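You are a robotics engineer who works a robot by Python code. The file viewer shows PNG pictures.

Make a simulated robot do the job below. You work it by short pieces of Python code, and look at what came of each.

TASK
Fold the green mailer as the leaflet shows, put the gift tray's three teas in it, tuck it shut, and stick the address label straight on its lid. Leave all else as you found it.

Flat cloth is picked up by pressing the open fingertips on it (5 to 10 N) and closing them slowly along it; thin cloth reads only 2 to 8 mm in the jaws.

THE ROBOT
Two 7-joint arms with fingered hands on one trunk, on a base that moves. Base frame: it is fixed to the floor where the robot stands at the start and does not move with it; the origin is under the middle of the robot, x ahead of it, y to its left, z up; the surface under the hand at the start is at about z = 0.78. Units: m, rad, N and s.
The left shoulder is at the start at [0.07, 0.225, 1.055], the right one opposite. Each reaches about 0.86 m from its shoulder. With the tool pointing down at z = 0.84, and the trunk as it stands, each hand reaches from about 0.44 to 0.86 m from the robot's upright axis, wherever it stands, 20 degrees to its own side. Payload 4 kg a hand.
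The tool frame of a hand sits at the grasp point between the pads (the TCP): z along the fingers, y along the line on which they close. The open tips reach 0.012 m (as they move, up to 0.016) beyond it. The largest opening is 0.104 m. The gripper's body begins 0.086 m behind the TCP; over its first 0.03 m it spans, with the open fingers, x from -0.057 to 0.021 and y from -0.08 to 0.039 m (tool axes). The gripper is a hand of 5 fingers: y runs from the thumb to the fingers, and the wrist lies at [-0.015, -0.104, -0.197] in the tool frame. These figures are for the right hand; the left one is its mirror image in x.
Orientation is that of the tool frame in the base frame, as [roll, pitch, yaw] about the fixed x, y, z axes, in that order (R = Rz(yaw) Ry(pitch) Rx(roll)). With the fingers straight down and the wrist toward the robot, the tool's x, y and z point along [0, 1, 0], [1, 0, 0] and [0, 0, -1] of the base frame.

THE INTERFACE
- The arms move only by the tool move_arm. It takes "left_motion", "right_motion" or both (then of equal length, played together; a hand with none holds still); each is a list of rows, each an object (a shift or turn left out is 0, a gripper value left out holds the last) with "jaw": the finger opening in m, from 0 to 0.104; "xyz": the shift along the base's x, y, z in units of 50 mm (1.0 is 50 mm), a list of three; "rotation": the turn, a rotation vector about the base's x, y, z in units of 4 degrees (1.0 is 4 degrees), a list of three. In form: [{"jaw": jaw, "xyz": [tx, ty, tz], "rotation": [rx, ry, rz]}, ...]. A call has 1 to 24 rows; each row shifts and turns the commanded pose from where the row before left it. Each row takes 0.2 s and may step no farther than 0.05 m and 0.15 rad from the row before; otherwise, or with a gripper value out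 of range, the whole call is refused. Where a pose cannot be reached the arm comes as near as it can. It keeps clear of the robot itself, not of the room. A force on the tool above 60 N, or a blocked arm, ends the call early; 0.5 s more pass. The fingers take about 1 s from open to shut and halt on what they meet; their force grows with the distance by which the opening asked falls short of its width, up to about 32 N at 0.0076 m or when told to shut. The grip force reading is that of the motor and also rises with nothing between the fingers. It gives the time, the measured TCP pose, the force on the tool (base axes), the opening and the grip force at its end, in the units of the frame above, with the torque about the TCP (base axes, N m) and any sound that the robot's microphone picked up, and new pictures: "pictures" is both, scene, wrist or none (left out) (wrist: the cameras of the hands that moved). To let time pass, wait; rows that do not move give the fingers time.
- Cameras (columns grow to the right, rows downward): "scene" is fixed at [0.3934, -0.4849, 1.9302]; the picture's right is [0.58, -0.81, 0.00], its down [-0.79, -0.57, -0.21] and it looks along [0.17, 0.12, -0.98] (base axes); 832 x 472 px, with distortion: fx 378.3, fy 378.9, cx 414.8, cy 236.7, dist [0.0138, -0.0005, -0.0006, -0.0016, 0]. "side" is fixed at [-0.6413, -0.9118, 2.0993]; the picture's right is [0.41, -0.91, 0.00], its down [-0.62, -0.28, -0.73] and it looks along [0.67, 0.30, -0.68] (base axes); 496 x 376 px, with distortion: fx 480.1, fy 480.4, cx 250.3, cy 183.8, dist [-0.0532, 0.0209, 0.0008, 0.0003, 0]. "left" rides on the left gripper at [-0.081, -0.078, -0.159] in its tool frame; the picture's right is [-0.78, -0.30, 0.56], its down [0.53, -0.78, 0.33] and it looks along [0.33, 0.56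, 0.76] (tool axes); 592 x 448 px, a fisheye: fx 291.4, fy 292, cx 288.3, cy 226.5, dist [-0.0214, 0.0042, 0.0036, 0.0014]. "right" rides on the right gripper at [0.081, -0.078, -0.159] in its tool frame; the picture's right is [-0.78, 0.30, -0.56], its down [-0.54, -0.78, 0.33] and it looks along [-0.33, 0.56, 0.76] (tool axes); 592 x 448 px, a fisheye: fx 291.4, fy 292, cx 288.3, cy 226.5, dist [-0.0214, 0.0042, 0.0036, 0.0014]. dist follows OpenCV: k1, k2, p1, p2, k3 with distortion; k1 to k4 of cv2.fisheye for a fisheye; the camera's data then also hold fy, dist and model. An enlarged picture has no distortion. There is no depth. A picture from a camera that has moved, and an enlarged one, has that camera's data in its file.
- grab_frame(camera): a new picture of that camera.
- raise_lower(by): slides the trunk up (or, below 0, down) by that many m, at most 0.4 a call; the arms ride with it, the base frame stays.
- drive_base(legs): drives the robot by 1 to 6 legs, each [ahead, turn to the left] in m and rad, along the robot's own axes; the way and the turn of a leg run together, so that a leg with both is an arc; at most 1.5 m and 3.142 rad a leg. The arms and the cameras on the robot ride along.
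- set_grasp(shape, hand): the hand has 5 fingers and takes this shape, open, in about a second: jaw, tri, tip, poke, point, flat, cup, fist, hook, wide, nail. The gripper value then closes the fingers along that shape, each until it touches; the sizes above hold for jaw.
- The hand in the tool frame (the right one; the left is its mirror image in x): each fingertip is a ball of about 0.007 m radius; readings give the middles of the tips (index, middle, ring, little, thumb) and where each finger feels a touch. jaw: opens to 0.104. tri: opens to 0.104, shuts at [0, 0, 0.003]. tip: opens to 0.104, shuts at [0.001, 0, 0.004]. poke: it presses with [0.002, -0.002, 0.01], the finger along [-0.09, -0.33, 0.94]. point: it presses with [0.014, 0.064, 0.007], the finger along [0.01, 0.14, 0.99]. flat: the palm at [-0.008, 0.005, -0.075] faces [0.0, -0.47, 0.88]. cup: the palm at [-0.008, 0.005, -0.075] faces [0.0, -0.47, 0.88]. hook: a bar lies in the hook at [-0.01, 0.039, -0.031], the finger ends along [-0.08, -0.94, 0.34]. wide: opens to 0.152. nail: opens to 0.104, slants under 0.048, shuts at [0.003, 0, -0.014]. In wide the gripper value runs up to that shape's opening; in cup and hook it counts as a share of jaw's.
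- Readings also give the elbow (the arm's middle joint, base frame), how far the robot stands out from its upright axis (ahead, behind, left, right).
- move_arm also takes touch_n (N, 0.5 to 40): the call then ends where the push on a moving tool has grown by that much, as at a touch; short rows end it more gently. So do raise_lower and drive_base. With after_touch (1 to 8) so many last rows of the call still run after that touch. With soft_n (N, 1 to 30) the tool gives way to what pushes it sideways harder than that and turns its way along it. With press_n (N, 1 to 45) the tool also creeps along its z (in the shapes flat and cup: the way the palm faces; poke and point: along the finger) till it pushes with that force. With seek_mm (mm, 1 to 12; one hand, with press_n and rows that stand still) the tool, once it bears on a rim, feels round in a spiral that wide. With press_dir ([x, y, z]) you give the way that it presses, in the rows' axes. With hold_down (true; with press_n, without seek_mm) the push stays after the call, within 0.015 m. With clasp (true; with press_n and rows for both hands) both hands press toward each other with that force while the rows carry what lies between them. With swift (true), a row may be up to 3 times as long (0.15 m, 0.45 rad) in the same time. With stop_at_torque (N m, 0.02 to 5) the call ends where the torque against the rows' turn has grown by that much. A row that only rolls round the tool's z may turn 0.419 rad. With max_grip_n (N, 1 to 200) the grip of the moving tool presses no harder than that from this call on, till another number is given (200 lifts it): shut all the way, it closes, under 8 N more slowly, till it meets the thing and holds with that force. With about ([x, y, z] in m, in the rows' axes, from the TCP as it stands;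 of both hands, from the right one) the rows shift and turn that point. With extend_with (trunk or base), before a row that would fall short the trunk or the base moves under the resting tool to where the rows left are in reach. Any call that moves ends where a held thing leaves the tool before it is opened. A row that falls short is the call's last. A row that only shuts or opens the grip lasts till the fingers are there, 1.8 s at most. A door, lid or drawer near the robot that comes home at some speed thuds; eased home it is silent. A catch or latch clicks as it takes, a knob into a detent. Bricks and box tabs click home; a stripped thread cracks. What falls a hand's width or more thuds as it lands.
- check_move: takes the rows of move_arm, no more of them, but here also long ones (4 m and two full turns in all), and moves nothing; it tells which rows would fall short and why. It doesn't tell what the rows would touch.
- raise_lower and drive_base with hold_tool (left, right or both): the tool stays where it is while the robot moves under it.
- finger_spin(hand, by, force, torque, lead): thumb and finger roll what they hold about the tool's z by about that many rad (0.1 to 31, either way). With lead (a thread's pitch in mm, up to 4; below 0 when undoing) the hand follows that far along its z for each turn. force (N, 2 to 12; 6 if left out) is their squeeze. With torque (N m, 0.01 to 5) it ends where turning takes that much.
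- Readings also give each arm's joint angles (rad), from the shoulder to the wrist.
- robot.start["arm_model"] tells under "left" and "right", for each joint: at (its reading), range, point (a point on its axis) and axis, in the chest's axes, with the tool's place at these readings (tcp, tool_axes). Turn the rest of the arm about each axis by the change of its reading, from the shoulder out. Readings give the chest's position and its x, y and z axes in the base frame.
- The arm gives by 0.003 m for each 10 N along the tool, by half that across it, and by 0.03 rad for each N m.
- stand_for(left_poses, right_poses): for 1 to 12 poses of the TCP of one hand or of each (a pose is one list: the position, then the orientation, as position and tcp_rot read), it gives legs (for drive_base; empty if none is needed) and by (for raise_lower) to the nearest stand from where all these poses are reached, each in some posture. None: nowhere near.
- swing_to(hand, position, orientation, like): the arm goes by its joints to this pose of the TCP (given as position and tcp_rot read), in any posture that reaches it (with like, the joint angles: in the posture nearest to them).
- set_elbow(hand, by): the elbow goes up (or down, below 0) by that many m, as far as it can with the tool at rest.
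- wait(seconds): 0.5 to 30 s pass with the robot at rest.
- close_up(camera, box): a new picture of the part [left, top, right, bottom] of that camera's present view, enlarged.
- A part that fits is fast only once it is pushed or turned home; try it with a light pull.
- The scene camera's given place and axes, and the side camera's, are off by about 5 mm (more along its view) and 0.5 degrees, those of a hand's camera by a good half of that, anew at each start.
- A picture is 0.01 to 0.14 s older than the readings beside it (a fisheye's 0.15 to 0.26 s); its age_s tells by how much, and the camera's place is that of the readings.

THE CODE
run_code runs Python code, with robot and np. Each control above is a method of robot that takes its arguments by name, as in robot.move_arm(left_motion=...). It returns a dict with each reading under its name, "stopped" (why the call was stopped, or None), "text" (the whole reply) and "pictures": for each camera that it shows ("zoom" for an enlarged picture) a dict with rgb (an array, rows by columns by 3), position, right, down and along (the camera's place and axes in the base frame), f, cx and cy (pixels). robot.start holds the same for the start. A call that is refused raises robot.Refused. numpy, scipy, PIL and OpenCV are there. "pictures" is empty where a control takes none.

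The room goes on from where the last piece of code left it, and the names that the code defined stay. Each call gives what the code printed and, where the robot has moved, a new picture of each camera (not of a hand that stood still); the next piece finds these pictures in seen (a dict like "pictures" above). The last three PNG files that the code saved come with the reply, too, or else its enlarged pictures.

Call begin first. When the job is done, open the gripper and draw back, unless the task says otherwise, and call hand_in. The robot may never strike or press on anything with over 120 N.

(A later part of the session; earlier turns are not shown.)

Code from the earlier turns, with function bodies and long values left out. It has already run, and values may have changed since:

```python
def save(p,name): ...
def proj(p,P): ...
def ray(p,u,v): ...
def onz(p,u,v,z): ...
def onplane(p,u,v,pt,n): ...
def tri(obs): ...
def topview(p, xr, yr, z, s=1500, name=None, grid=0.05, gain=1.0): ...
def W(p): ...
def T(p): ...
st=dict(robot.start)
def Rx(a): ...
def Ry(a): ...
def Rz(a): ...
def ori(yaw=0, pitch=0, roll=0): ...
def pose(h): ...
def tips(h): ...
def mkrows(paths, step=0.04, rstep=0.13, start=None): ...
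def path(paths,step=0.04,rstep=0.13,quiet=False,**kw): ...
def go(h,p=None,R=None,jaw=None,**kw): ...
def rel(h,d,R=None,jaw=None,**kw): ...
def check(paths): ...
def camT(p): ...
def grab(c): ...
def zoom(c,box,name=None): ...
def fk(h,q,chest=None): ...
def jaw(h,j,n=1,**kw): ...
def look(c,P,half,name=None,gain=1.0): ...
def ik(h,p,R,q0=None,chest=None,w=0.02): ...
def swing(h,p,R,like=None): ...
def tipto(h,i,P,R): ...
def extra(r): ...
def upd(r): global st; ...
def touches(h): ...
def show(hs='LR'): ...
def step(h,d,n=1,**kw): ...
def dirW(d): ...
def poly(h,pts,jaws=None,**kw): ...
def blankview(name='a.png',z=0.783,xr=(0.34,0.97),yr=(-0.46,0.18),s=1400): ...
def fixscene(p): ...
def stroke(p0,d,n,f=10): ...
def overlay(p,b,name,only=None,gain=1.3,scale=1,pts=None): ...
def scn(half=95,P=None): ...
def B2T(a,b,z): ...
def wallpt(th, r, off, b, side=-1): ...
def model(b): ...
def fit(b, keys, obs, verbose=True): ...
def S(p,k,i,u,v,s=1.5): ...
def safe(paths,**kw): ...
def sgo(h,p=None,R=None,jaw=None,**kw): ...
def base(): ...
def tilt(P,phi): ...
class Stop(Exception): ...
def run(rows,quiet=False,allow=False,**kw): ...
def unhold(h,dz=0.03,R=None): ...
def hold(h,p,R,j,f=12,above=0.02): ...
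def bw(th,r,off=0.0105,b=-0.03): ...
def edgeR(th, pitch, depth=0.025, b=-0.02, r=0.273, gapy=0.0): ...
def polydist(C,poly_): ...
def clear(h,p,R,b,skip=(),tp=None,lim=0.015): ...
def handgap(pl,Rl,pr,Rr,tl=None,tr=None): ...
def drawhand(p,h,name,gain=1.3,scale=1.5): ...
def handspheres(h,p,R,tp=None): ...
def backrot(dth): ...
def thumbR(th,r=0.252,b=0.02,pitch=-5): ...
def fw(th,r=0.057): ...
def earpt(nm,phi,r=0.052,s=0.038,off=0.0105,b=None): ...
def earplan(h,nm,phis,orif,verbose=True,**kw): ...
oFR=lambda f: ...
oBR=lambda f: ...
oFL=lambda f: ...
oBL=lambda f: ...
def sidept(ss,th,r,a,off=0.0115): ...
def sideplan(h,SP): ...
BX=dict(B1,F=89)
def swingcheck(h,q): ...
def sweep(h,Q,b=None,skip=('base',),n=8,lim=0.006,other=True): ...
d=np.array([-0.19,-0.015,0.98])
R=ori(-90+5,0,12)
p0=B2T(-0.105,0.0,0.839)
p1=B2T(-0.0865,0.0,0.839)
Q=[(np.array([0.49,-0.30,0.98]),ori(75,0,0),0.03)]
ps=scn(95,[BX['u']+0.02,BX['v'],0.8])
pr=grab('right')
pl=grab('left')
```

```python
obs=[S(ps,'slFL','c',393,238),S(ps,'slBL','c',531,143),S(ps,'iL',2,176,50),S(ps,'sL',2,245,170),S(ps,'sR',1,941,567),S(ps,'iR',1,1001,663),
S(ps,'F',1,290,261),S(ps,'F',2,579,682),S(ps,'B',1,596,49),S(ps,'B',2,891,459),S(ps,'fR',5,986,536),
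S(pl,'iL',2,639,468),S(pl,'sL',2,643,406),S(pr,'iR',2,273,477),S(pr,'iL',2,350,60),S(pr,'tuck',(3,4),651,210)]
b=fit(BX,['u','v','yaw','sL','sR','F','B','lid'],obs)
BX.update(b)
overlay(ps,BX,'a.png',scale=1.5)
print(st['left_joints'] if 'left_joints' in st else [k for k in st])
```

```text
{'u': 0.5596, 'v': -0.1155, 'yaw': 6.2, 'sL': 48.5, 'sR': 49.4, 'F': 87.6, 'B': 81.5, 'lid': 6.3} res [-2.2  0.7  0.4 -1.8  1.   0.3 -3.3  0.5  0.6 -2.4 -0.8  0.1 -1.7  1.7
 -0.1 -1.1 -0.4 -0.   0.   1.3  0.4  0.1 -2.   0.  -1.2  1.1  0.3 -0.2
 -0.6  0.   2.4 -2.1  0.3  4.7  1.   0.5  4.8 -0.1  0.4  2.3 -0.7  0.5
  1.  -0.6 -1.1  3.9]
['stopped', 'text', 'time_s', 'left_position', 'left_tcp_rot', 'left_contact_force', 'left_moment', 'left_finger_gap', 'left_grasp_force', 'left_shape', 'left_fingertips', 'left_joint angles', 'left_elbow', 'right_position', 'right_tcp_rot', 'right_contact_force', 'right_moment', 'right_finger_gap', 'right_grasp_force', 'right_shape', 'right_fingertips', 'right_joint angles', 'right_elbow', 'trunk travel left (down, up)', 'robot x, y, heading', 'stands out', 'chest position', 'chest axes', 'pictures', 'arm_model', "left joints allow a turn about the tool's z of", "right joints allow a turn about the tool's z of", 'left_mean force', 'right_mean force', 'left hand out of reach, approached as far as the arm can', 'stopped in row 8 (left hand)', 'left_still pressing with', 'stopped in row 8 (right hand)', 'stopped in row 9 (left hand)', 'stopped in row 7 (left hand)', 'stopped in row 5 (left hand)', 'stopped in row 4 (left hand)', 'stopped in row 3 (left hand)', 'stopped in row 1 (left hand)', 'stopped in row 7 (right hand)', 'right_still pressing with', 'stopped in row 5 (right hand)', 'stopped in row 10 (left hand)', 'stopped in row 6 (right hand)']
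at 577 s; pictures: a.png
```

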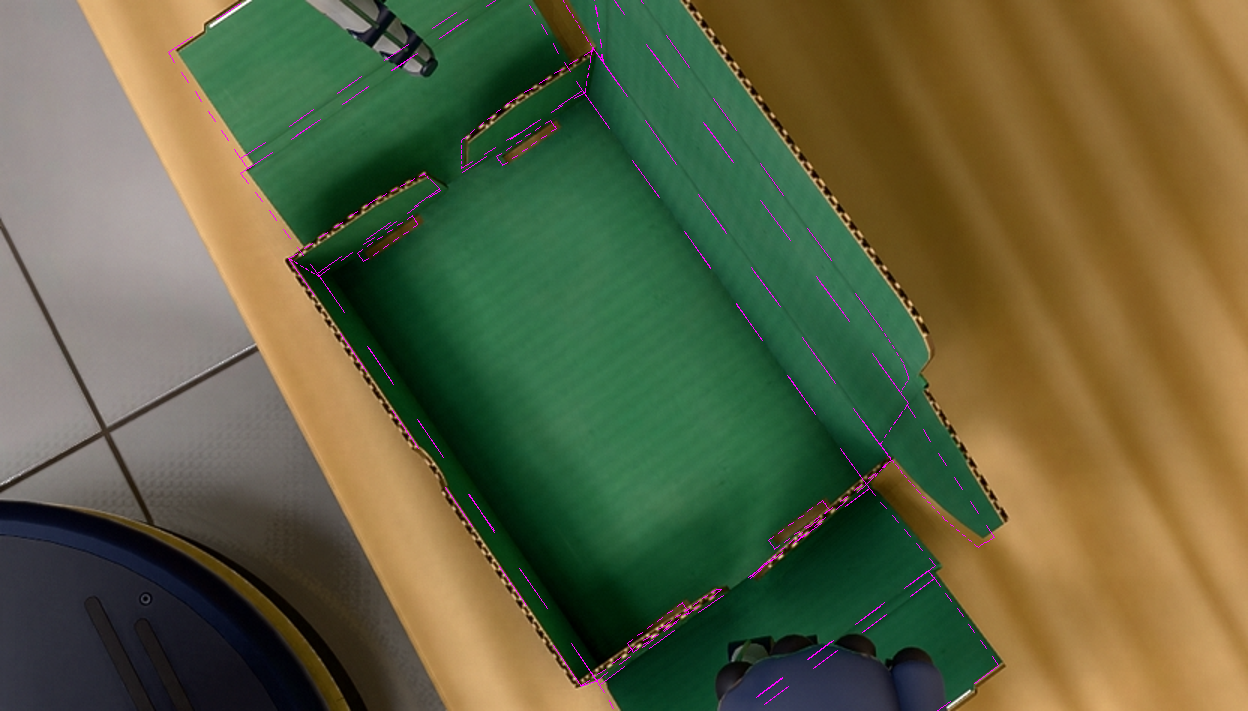

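```python
BX.update(lid=3,B=81)
r=upd(robot.set_grasp(shape='jaw',hand='left'))
JT={}
for g in [0.104,0.08,0.06,0.04,0.02,0.005]:
    jaw('L',g,quiet=True); JT[g]=np.array(st['left_fingertips']); print(g,st['left_finger_gap'],st['left_fingertips'])
def jtips(h,g):
    gs=sorted(JT);A=np.array([JT[k] for k in gs])
    tp=np.array([[np.interp(g,gs,A[:,i,j]) for j in range(3)] for i in range(5)])
    if h=='R': tp[:,0]*=-1
    return tp
def sidechain(s,t,i):
    d=lambda a:np.array([np.cos(np.radians(a)),np.sin(np.radians(a))])
    h0=np.array([0.115,0]);h1=h0+0.069*d(s);h2=h1+0.0065*d(s+t)
    return h0,h1,h2,d(s+t+i),d(s+t+i-90),d(s),d(s-90)
def rollpose(h,s,phi,r,pit,g,a=-0.013,dyaw=0):
    ss=1 if h=='L' else -1
    h0,h1,h2,di,ni,ds,ns=sidechain(s,phi/2,phi/2)
    c=h2+r*di+0.010*ni
    R=ori(-ss*(90-dyaw)+BX['yaw'],pit);tp=jtips(h,g)
    p=B2T(a+0.011,ss*c[0],0.783+c[1])-R@tp[1]
    th=p+R@tp[4];thb=Rz(-BX['yaw'])@(th-B2T(0,0,0.783));t2=np.array([ss*thb[1],thb[2]])-h0
    bb=dict(BX,**{'s'+h:s,'t'+h:phi/2,'i'+h:phi/2})
    return p,R,g,dict(c=np.round(c,3),thumb_r=round(t2@ds,3),thumb_gap=round(t2@ns-0.010,4),thz=round(thb[2],3),cl=clear(h,p,R,bb,tp=tp,lim=0.008))
for args in [(49,0,0.05,55,0.03),(60,8,0.05,52,0.04),(70,15,0.05,48,0.05),(90,30,0.048,45,0.065),(90,60,0.046,42,0.06),(90,90,0.046,29,0.056),(90,120,0.046,15,0.049),(90,150,0.046,4,0.035),(90,180,0.046,0,0.013)]:
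    p,R,g,info=rollpose('L',*args);print(args,np.round(p,3),info)
```

```text
0.104 0.0976 [[-0.0058, 0.0544, 0.0044], [0.0112, 0.0591, 0.0038], [0.0269, 0.0593, 0.0003], [0.0428, 0.0567, -0.0191], [-0.0004, -0.0579, 0.0028]]
0.08 0.0798 [[-0.0061, 0.0472, 0.0041], [0.011, 0.0467, 0.0045], [0.0264, 0.0474, -0.0004], [0.043, 0.0484, -0.0154], [-0.0007, -0.0472, 0.0022]]
0.06 0.0596 [[-0.0064, 0.0371, 0.0042], [0.0106, 0.0366, 0.0044], [0.0269, 0.0385, 0.0001], [0.0421, 0.0398, -0.0125], [0.0003, -0.0379, 0.0027]]
0.04 0.0388 [[-0.0062, 0.0269, 0.0039], [0.0113, 0.0257, 0.0041], [0.0264, 0.0277, 0.0002], [0.0414, 0.0302, -0.0124], [0.0005, -0.0276, 0.0025]]
0.02 0.0187 [[-0.0063, 0.0147, 0.0031], [0.0111, 0.0167, 0.0025], [0.0272, 0.017, 0.0001], [0.0416, 0.0195, -0.0121], [-0.0002, -0.0139, 0.0014]]
0.005 0.0062 [[-0.0064, 0.0095, 0.0031], [0.0113, 0.0064, 0.0016], [0.0269, 0.0101, 0.0007], [0.0428, 0.012, -0.0119], [-0.0015, -0.0019, 0.0003]]
(49, 0, 0.05, 55, 0.03) [0.523 0.102 0.856] {'c': array([0.205, 0.088]), 'thumb_r': np.float64(0.117), 'thumb_gap': np.float64(0.041), 'thz': np.float64(0.055), 'cl': [('iL', 'f0', -5)]}
(60, 8, 0.05, 52, 0.04) [0.525 0.081 0.873] {'c': array([0.18 , 0.108]), 'thumb_r': np.float64(0.108), 'thumb_gap': np.float64(0.0425), 'thz': np.float64(0.067), 'cl': [('iL', 'f1', -4)]}
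(70, 15, 0.05, 48, 0.05) [0.527 0.06  0.883] {'c': array([0.154, 0.12 ]), 'thumb_r': np.float64(0.098), 'thumb_gap': np.float64(0.0431), 'thz': np.float64(0.074), 'cl': [('iL', 'tip1', 1)]}
(90, 30, 0.048, 45, 0.065) [0.533 0.011 0.88 ] {'c': array([0.098, 0.122]), 'thumb_r': np.float64(0.067), 'thumb_gap': np.float64(0.0304), 'thz': np.float64(0.067), 'cl': [('iL', 'tip1', 3)]}
(90, 60, 0.046, 42, 0.06) [ 0.535 -0.01   0.868] {'c': array([0.077, 0.106]), 'thumb_r': np.float64(0.058), 'thumb_gap': np.float64(0.0084), 'thz': np.float64(0.058), 'cl': [('iL', 'tip1', 3)]}
(90, 90, 0.046, 29, 0.056) [ 0.536 -0.021  0.854] {'c': array([0.064, 0.084]), 'thumb_r': np.float64(0.051), 'thumb_gap': np.float64(0.0017), 'thz': np.float64(0.051), 'cl': [('eFL', 'tip4', 7), ('sL', 'tip4', 5), ('iL', 'tip1', 3)]}
(90, 120, 0.046, 15, 0.049) [ 0.536 -0.022  0.837] {'c': array([0.065, 0.058]), 'thumb_r': np.float64(0.043), 'thumb_gap': np.float64(0.0007), 'thz': np.float64(0.043), 'cl': [('eFL', 'tip4', 6), ('sL', 'tip4', 4), ('iL', 'tip1', 3)]}
(90, 150, 0.046, 4, 0.035) [ 0.536 -0.017  0.821] {'c': array([0.077, 0.036]), 'thumb_r': np.float64(0.034), 'thumb_gap': np.float64(-0.0003), 'thz': np.float64(0.034), 'cl': [('eFL', 'tip4', 5), ('sL', 'tip4', 3), ('iL', 'tip1', 3)]}
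(90, 180, 0.046, 0, 0.013) [ 0.535 -0.007  0.808] {'c': array([0.098, 0.023]), 'thumb_r': np.float64(0.024), 'thumb_gap': np.float64(-0.0063), 'thz': np.float64(0.024), 'cl': [('eFL', 'tip4', -1), ('sL', 'tip4', -3), ('iL', 'tip1', 3)]}
at 584 s; pictures: scene, left, side
```

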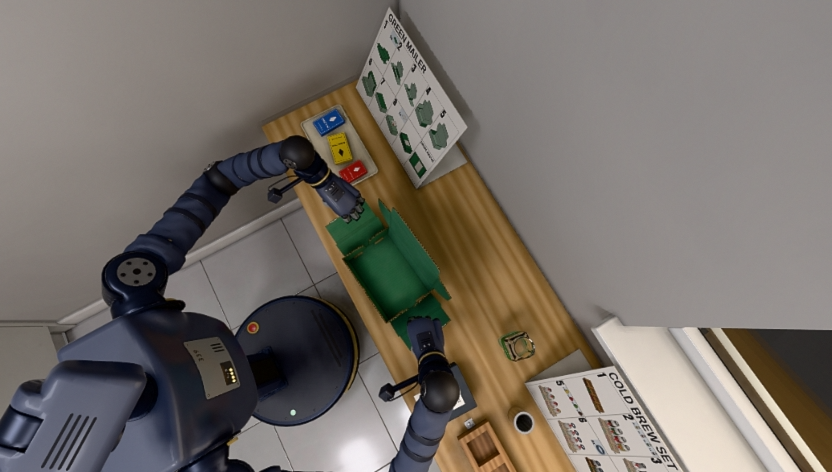

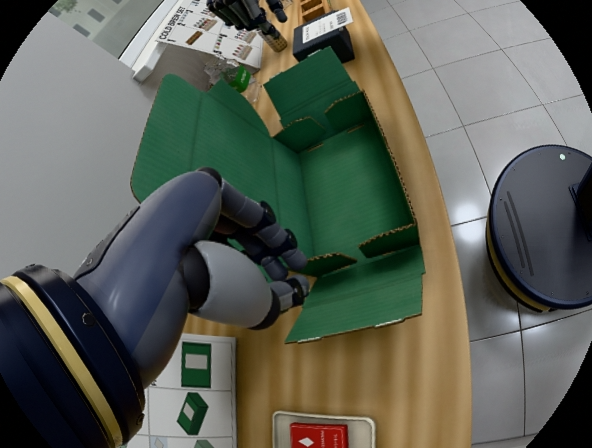

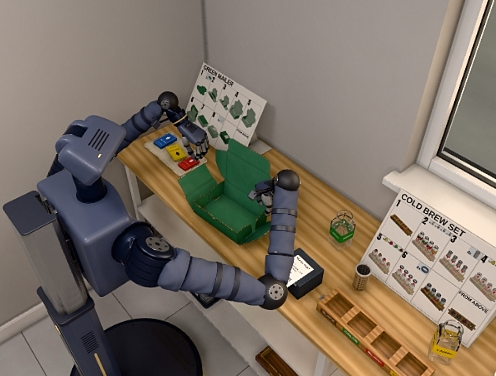

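```python
for pit in (45,50,55):
    for g in (0.05,0.065,0.08):
        for r_ in (0.05,0.057):
            p,R,g,info=rollpose('L',49,0,r_,pit,g);print(pit,g,r_,np.round(p,3),info['thz'],info['cl'])
PL=[(44,0,0.056,50,0.065),(60,8,0.054,48,0.065),(70,15,0.052,46,0.065),(90,30,0.048,44,0.065),(90,60,0.046,42,0.06),(90,90,0.046,29,0.056),(90,120,0.046,15,0.049),(90,150,0.046,4,0.036),(90,180,0.046,0,0.019)]
Q=[rollpose('L',*a)[:3] for a in PL]
pre=[(np.array([0.52,0.16,0.96]),Q[0][1],0.065),(Q[0][0]+[0,0.025,0.0],Q[0][1],0.065)]
check({'L':pre+Q});
```

```text
45 0.05 0.05 [0.522 0.112 0.852] 0.044 [('iL', 'f0', -7)]
45 0.05 0.057 [0.521 0.116 0.857] 0.049 [('iL', 'tip1', -5)]
45 0.065 0.05 [0.521 0.117 0.847] 0.033 [('iL', 'f0', -5)]
45 0.065 0.057 [0.521 0.122 0.852] 0.039 [('iL', 'tip1', -4)]
45 0.08 0.05 [0.521 0.123 0.841] 0.023 [('iL', 'f1', -5)]
45 0.08 0.057 [0.52  0.127 0.847] 0.029 [('iL', 'tip1', -3)]
50 0.05 0.05 [0.522 0.11  0.85 ] 0.04 [('iL', 'f0', -6)]
50 0.05 0.057 [0.522 0.114 0.855] 0.046 [('iL', 'tip1', -4)]
50 0.065 0.05 [0.522 0.115 0.844] 0.029 [('iL', 'f1', -5)]
50 0.065 0.057 [0.521 0.12  0.849] 0.034 [('iL', 'tip1', -3)]
50 0.08 0.05 [0.521 0.12  0.838] 0.018 [('iL', 'f1', -5)]
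50 0.08 0.057 [0.52  0.125 0.844] 0.023 [('iL', 'tip1', -2)]
55 0.05 0.05 [0.522 0.108 0.848] 0.037 [('iL', 'f1', -5)]
55 0.05 0.057 [0.522 0.113 0.853] 0.042 [('iL', 'tip1', -3)]
55 0.065 0.05 [0.522 0.113 0.842] 0.024 [('iL', 'f1', -5)]
55 0.065 0.057 [0.521 0.117 0.847] 0.029 [('iL', 'tip1', -2)]
55 0.08 0.05 [0.521 0.117 0.835] 0.013 [('iL', 'f1', -3)]
55 0.08 0.057 [0.521 0.122 0.841] 0.018 [('iL', 'tip1', -1)]
CHECK every row is in reach
left fingertips at the last pose, as now bent (base frame): [[0.476, -0.235, 0.805], [0.492, -0.239, 0.806], [0.506, -0.247, 0.808], [0.521, -0.254, 0.82], [0.485, -0.226, 0.808]]
at 584 s; pictures: scene, side
```

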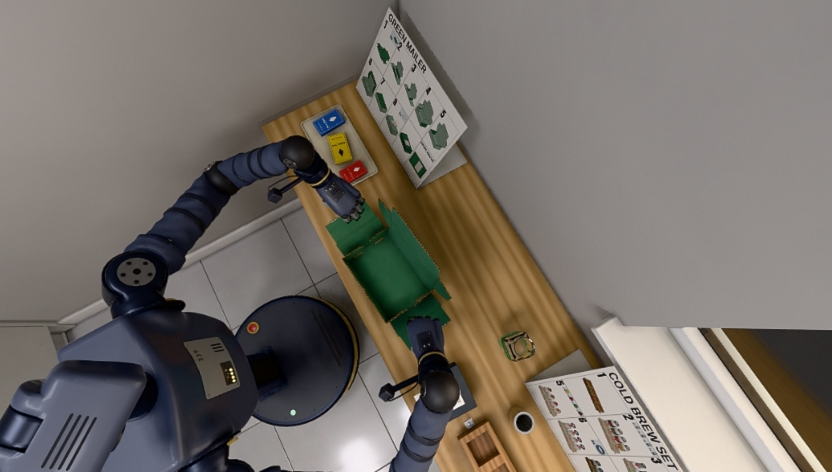

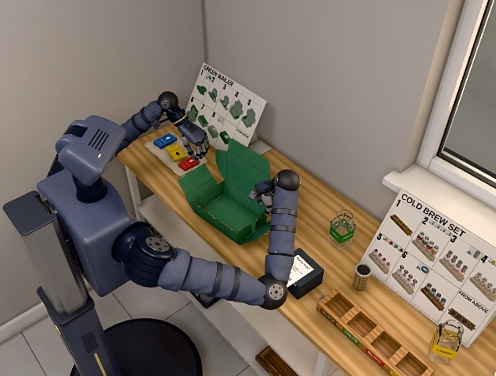

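```python
R=ori(90+BX['yaw'],0,0);p=B2T(0.0,-0.05,0.793)
Qr=[(p+[0,0,0.14],R,0.03),(p,R,0.03)]
print(sweep('R',Qr))
safe({'R':Qr[:1]})
hold('R',p,R,0.03,15)
PL=[(44,0,0.054,48,0.055),(60,8,0.054,47,0.06),(70,15,0.052,46,0.062),(90,30,0.048,44,0.065),(90,60,0.046,42,0.06),(90,90,0.046,29,0.056),(90,120,0.046,15,0.049),(90,150,0.046,4,0.036),(90,180,0.046,0,0.019)]
Q=[rollpose('L',*a)[:3] for a in PL]
pre=[(np.array([0.52,0.17,0.96]),Q[0][1],0.055),(Q[0][0]+[0,0.02,0.005],Q[0][1],0.055)]
for p_,R_,g_ in pre+Q:
    C,rr,nm=handspheres('L',p_,R_,jtips('L',g_));m=(C[:,1]+rr>0.16)&(C[:,0]+rr>0.54)
    print(np.round(p_,3),'over tray min z',round((C[m,2]-rr[m]).min(),3) if m.any() else None,handgap(p_,R_,*pose('R'),tl=jtips('L',g_)))
jaw('L',0.055,quiet=True)
print(sweep('L',pre))
safe({'L':pre})
print(st['left_joint angles'],T(st['left_elbow']))
```

```text
{}
R p [ 0.5669 -0.166   0.9315] z [ 0.   -0.01 -1.  ] y [-0.11  0.99 -0.01] F [ 0.1 -1.2  0.5] gap 0.0273 gf 0.1 tip touch None
  >> stopped in row 6 (right hand): the force on the tool changed by as much as was asked; the commanded pose now lies on the row's line, as far along as the tool got
  >> right_still pressing with: 15
R p [ 0.5652 -0.1642  0.7943] z [ 0.    0.01 -1.  ] y [-0.11  0.99  0.01] F [ 0.3  0.1 16.2] gap 0.0295 gf 0.1 tip touch [[0.0027, 0.0242, 0.0117], None, None, None, [0.0031, -0.0261, 0.0119]]
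[0.52 0.17 0.96] over tray min z 0.979 ('tip1', 'palm', 282)
[0.521 0.143 0.848] over tray min z 0.867 ('tip1', 'palm', 230)
[0.521 0.123 0.843] over tray min z 0.862 ('tip1', 'palm', 210)
[0.524 0.092 0.871] over tray min z 0.893 ('tip1', 'palm', 179)
[0.527 0.066 0.881] over tray min z 0.906 ('tip1', 'palm', 155)
[0.533 0.012 0.881] over tray min z 0.911 ('tip1', 'palm', 101)
[ 0.535 -0.01   0.868] over tray min z 0.905 ('tip1', 'palm', 76)
[ 0.536 -0.021  0.854] over tray min z 0.932 ('f1', 'palm', 56)
[ 0.536 -0.022  0.837] over tray min z 0.964 ('f1', 'palm', 47)
[ 0.535 -0.016  0.821] over tray min z None ('f1', 'palm', 47)
[ 0.534 -0.003  0.808] over tray min z None ('f1', 'f0', 60)
  >> right_still pressing with: 15
{}
  >> right_still pressing with: 15
L p [0.523  0.1429 0.8492] z [ 0.08 -0.74 -0.67] y [ 0.07 -0.67  0.74] F [ 0.2  0.4 -0.9] gap 0.0536 gf 0.1 jaw touch None
[0.384, 0.6, 0.028, 1.189, 2.033, -1.719, -1.508] [0.21549844 0.27327756 0.8981    ]
at 594 s; pictures: scene, right, left, side
```

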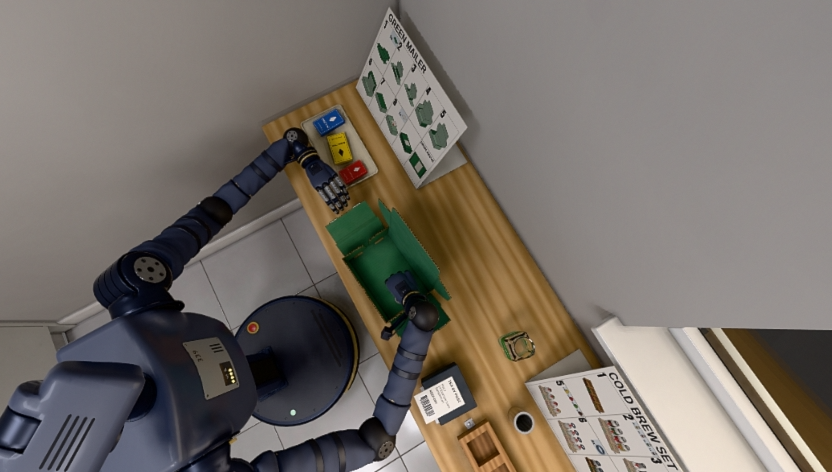

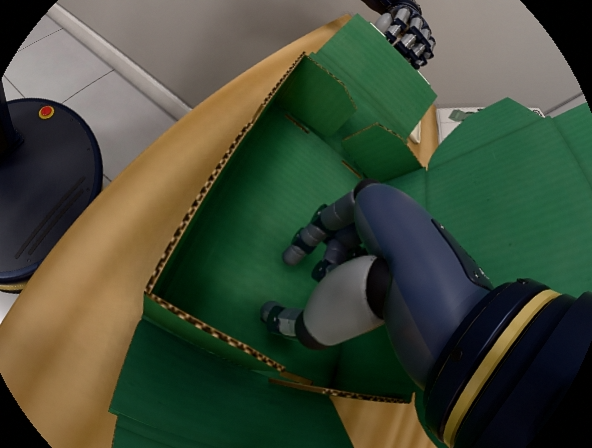

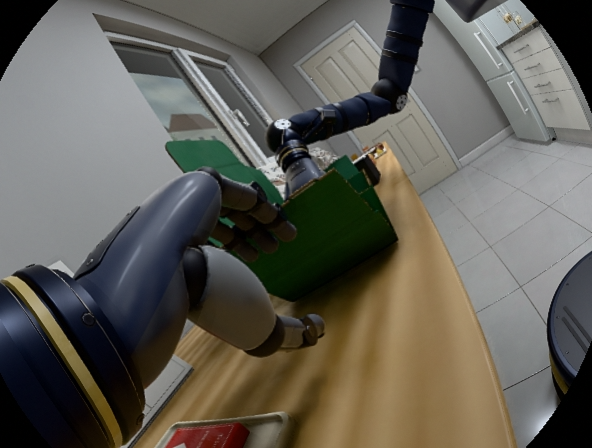

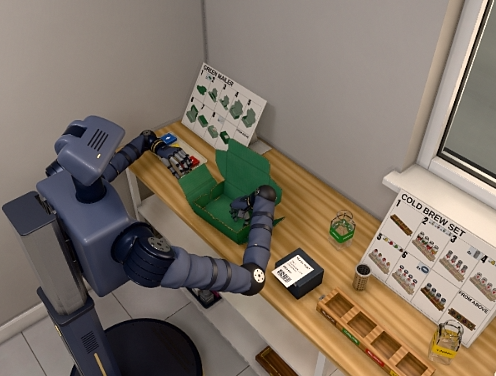

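```python
for k in range(4):
    path({'L':[Q[k]]},step=0.012)
pr=grab('right'); overlay(pr,dict(BX,sL=90,tL=15,iL=15),'b.png',scale=1.5)
pl=grab('left'); overlay(pl,dict(BX,sL=90,tL=15,iL=15),'c.png',scale=1.5)
ps=scn(80,B2T(0,0.06,0.83)); overlay(ps,dict(BX,sL=90,tL=15,iL=15),'a.png',scale=1.5)
```

```text
>> right_still pressing with: 15
L p [0.5202 0.1223 0.843 ] z [ 0.08 -0.74 -0.67] y [ 0.07 -0.67  0.74] F [ 0.9  0.3 -0.5] gap 0.0536 gf 0.0 jaw touch None
  >> right_still pressing with: 15
L p [0.5239 0.0907 0.871 ] z [ 0.08 -0.73 -0.68] y [ 0.08 -0.68  0.73] F [0.2 0.1 0.4] gap 0.0593 gf 0.0 jaw touch [None, [0.0114, 0.0528, -0.001], None, None, None]
  >> right_still pressing with: 15
L p [0.5262 0.067  0.8813] z [ 0.08 -0.72 -0.69] y [ 0.07 -0.69  0.72] F [-0.1  0.2  0.2] gap 0.0618 gf 0.1 jaw touch [None, [0.0116, 0.0508, 0.0003], None, None, None]
  >> right_still pressing with: 15
L p [0.5318 0.0107 0.8816] z [ 0.07 -0.69 -0.72] y [ 0.08 -0.72  0.69] F [ 0.   2.1 -0.3] gap 0.0653 gf 0.1 jaw touch [[-0.0107, 0.0405, 0.0114], None, None, None, None]
at 599 s; pictures: scene, left, side, b.png, c.png, a.png
```

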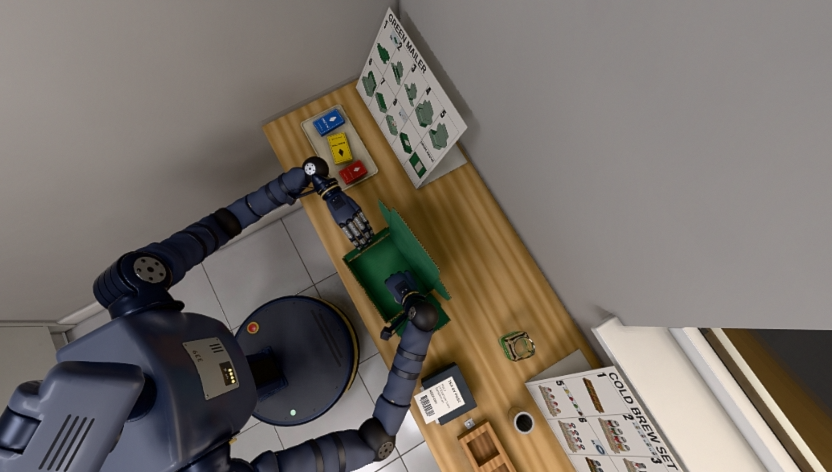

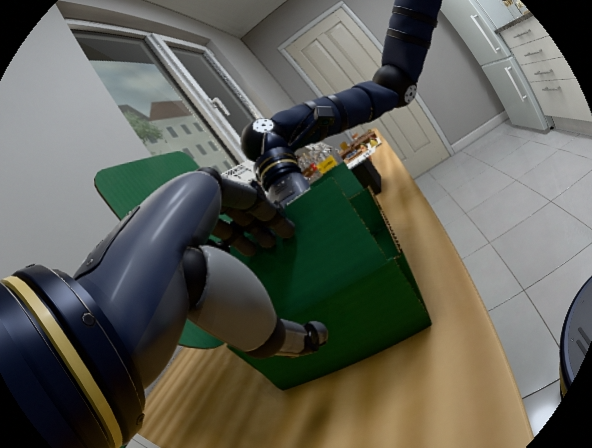

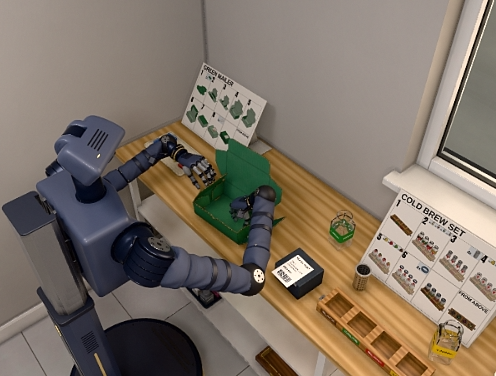

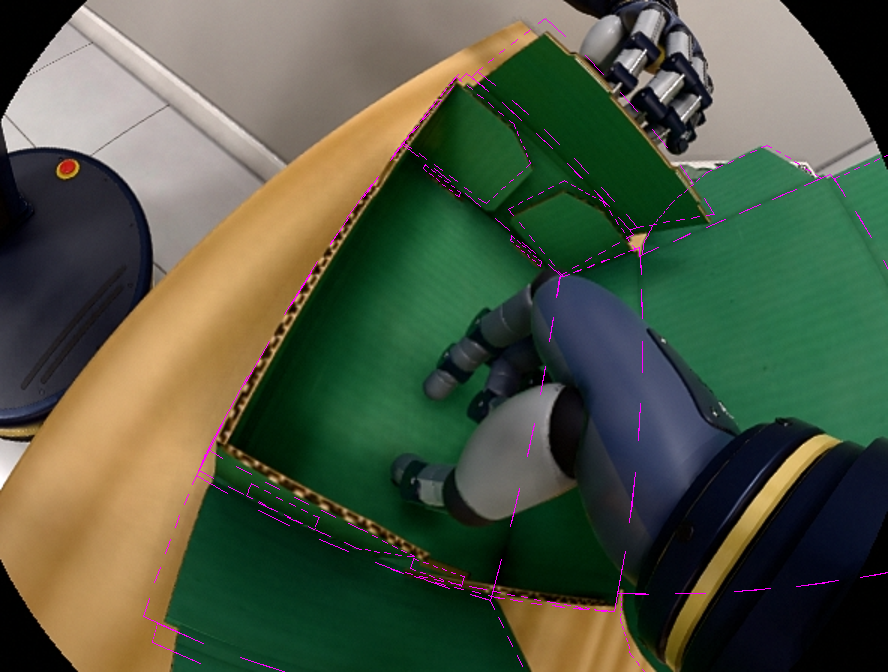

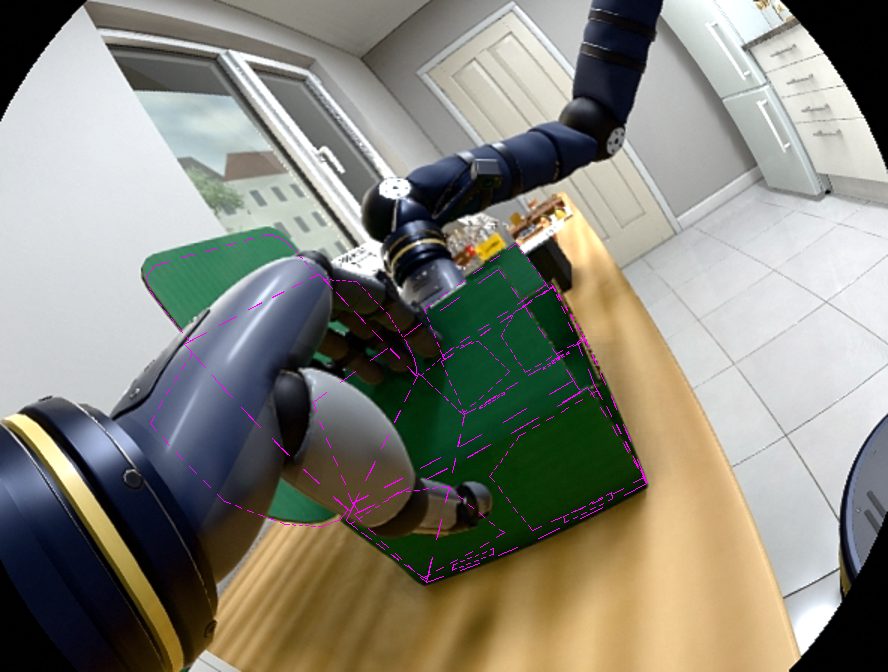

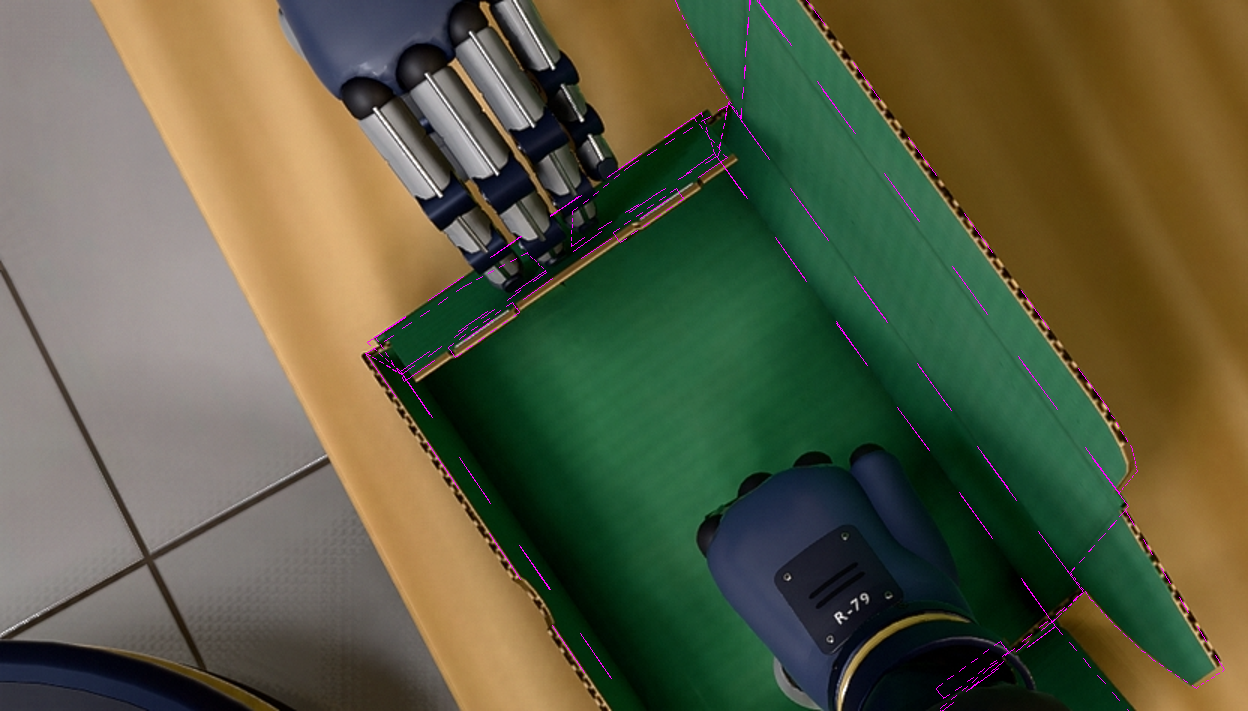

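```python
def views(b,P,half=80):
    global pr,pl,ps
    pr=grab('right'); overlay(pr,b,'b.png',scale=1.5)
    pl=grab('left'); overlay(pl,b,'c.png',scale=1.5)
    ps=scn(half,P); overlay(ps,b,'a.png',scale=1.5)
for k in (4,5):
    path({'L':[Q[k]]},step=0.008,rstep=0.06)
views(dict(BX,sL=90,tL=45,iL=45),B2T(0,0.06,0.83))
```

```text
>> right_still pressing with: 15
L p [ 0.5371 -0.0087  0.8676] z [ 0.07 -0.67 -0.74] y [ 0.08 -0.74  0.67] F [-0.7  2.2  1.4] gap 0.0604 gf 0.1 jaw touch [None, [0.0106, 0.0365, 0.0124], None, None, None]
  >> right_still pressing with: 15
L p [ 0.5379 -0.022   0.8524] z [ 0.05 -0.48 -0.88] y [ 0.1  -0.87  0.48] F [-0.5  0.9  1.2] gap 0.0558 gf 0.1 jaw touch [None, [0.0104, 0.035, 0.0119], None, None, None]
at 602 s; pictures: scene, left, side, b.png, c.png, a.png
```

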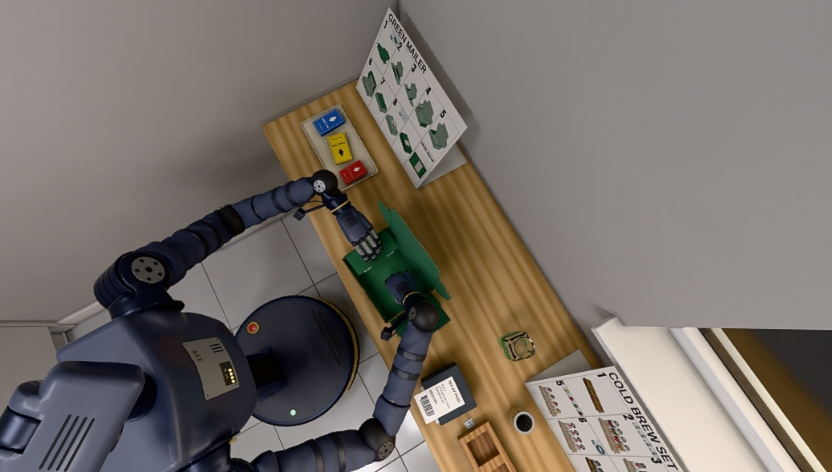

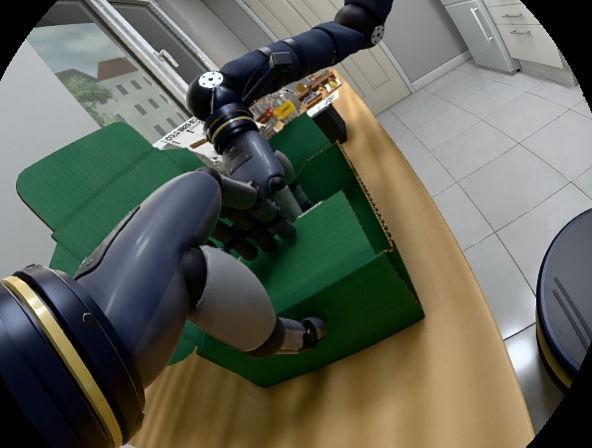

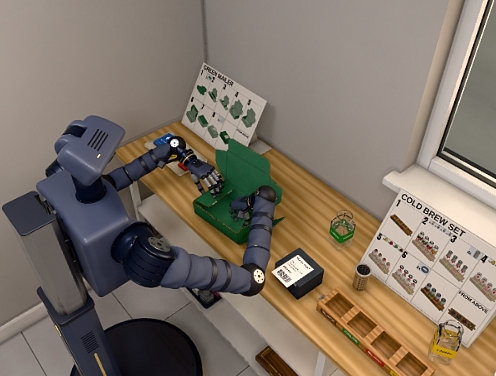

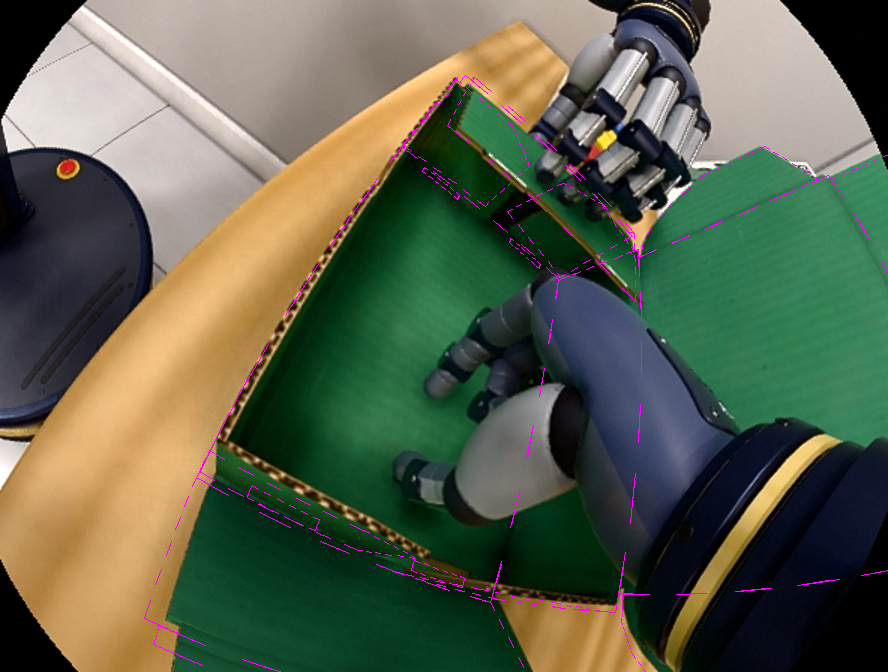

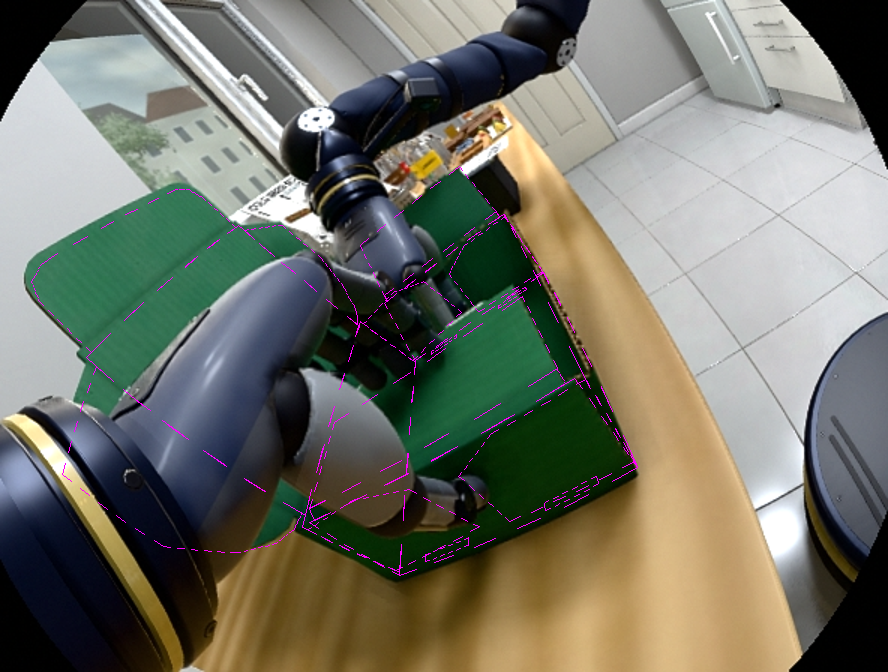

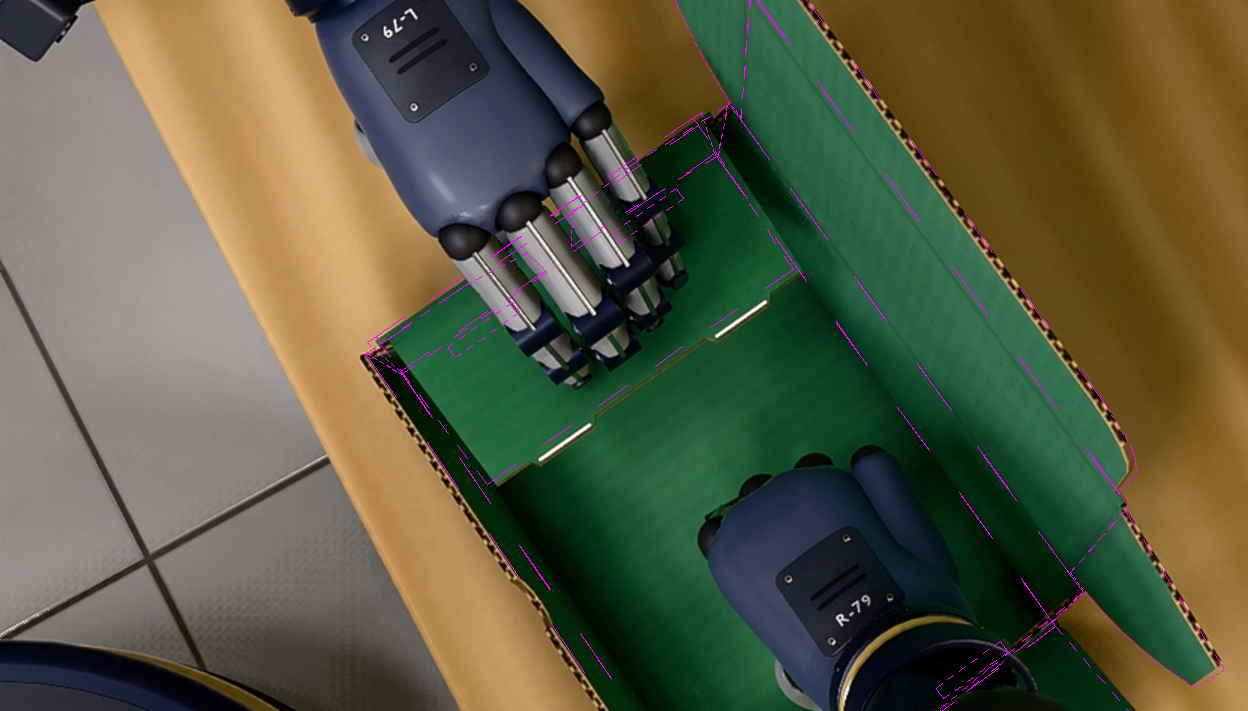

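```python
for a in [(90,105,0.046,22,0.053),(90,120,0.046,15,0.049),(90,135,0.046,9,0.043),(90,150,0.046,4,0.036)]:
    q=rollpose('L',*a);print(a,q[3]['thumb_gap'])
    path({'L':[q[:3]]},step=0.006,rstep=0.05)
views(dict(BX,sL=90,tL=75,iL=75),B2T(0,0.06,0.83))
```

```text
(90, 105, 0.046, 22, 0.053) 0.0006
  >> right_still pressing with: 15
L p [ 0.5342 -0.021   0.8488] z [ 0.04 -0.37 -0.93] y [ 0.1  -0.92  0.37] F [1.5 1.7 4.9] gap 0.0468 gf 1.6 jaw touch [[-0.0085, 0.03, 0.0112], [0.0111, 0.0302, 0.0123], None, None, [0.0, -0.0258, 0.007]]
(90, 120, 0.046, 15, 0.049) 0.0007
  >> right_still pressing with: 15
L p [ 0.5371 -0.022   0.8366] z [ 0.03 -0.26 -0.97] y [ 0.1  -0.96  0.26] F [-0.2  2.1  4.1] gap 0.0502 gf 0.0 jaw touch [None, [0.0096, 0.0308, 0.0121], None, None, [-0.0002, -0.0275, 0.0052]]
(90, 135, 0.046, 9, 0.043) 0.0004
  >> right_still pressing with: 15
L p [ 0.5376 -0.0199  0.8286] z [ 0.02 -0.15 -0.99] y [ 0.11 -0.98  0.15] F [-0.4  4.2  5.2] gap 0.0438 gf 8.8 jaw touch [[-0.0058, 0.0226, 0.0077], [0.0128, 0.0257, 0.0103], None, None, [-0.0005, -0.0233, 0.0027]]
(90, 150, 0.046, 4, 0.036) 0.0008
  >> right_still pressing with: 15
L p [ 0.5353 -0.0155  0.8221] z [ 0.01 -0.06 -1.  ] y [ 0.12 -0.99  0.07] F [0.2 8.9 8.8] gap 0.0358 gf 9.0 jaw touch [[-0.0049, 0.0183, 0.0061], [0.0106, 0.0178, 0.0057], None, None, [0.0014, -0.0169, 0.0016]]
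at 606 s; pictures: scene, left, side, b.png, c.png, a.png
```

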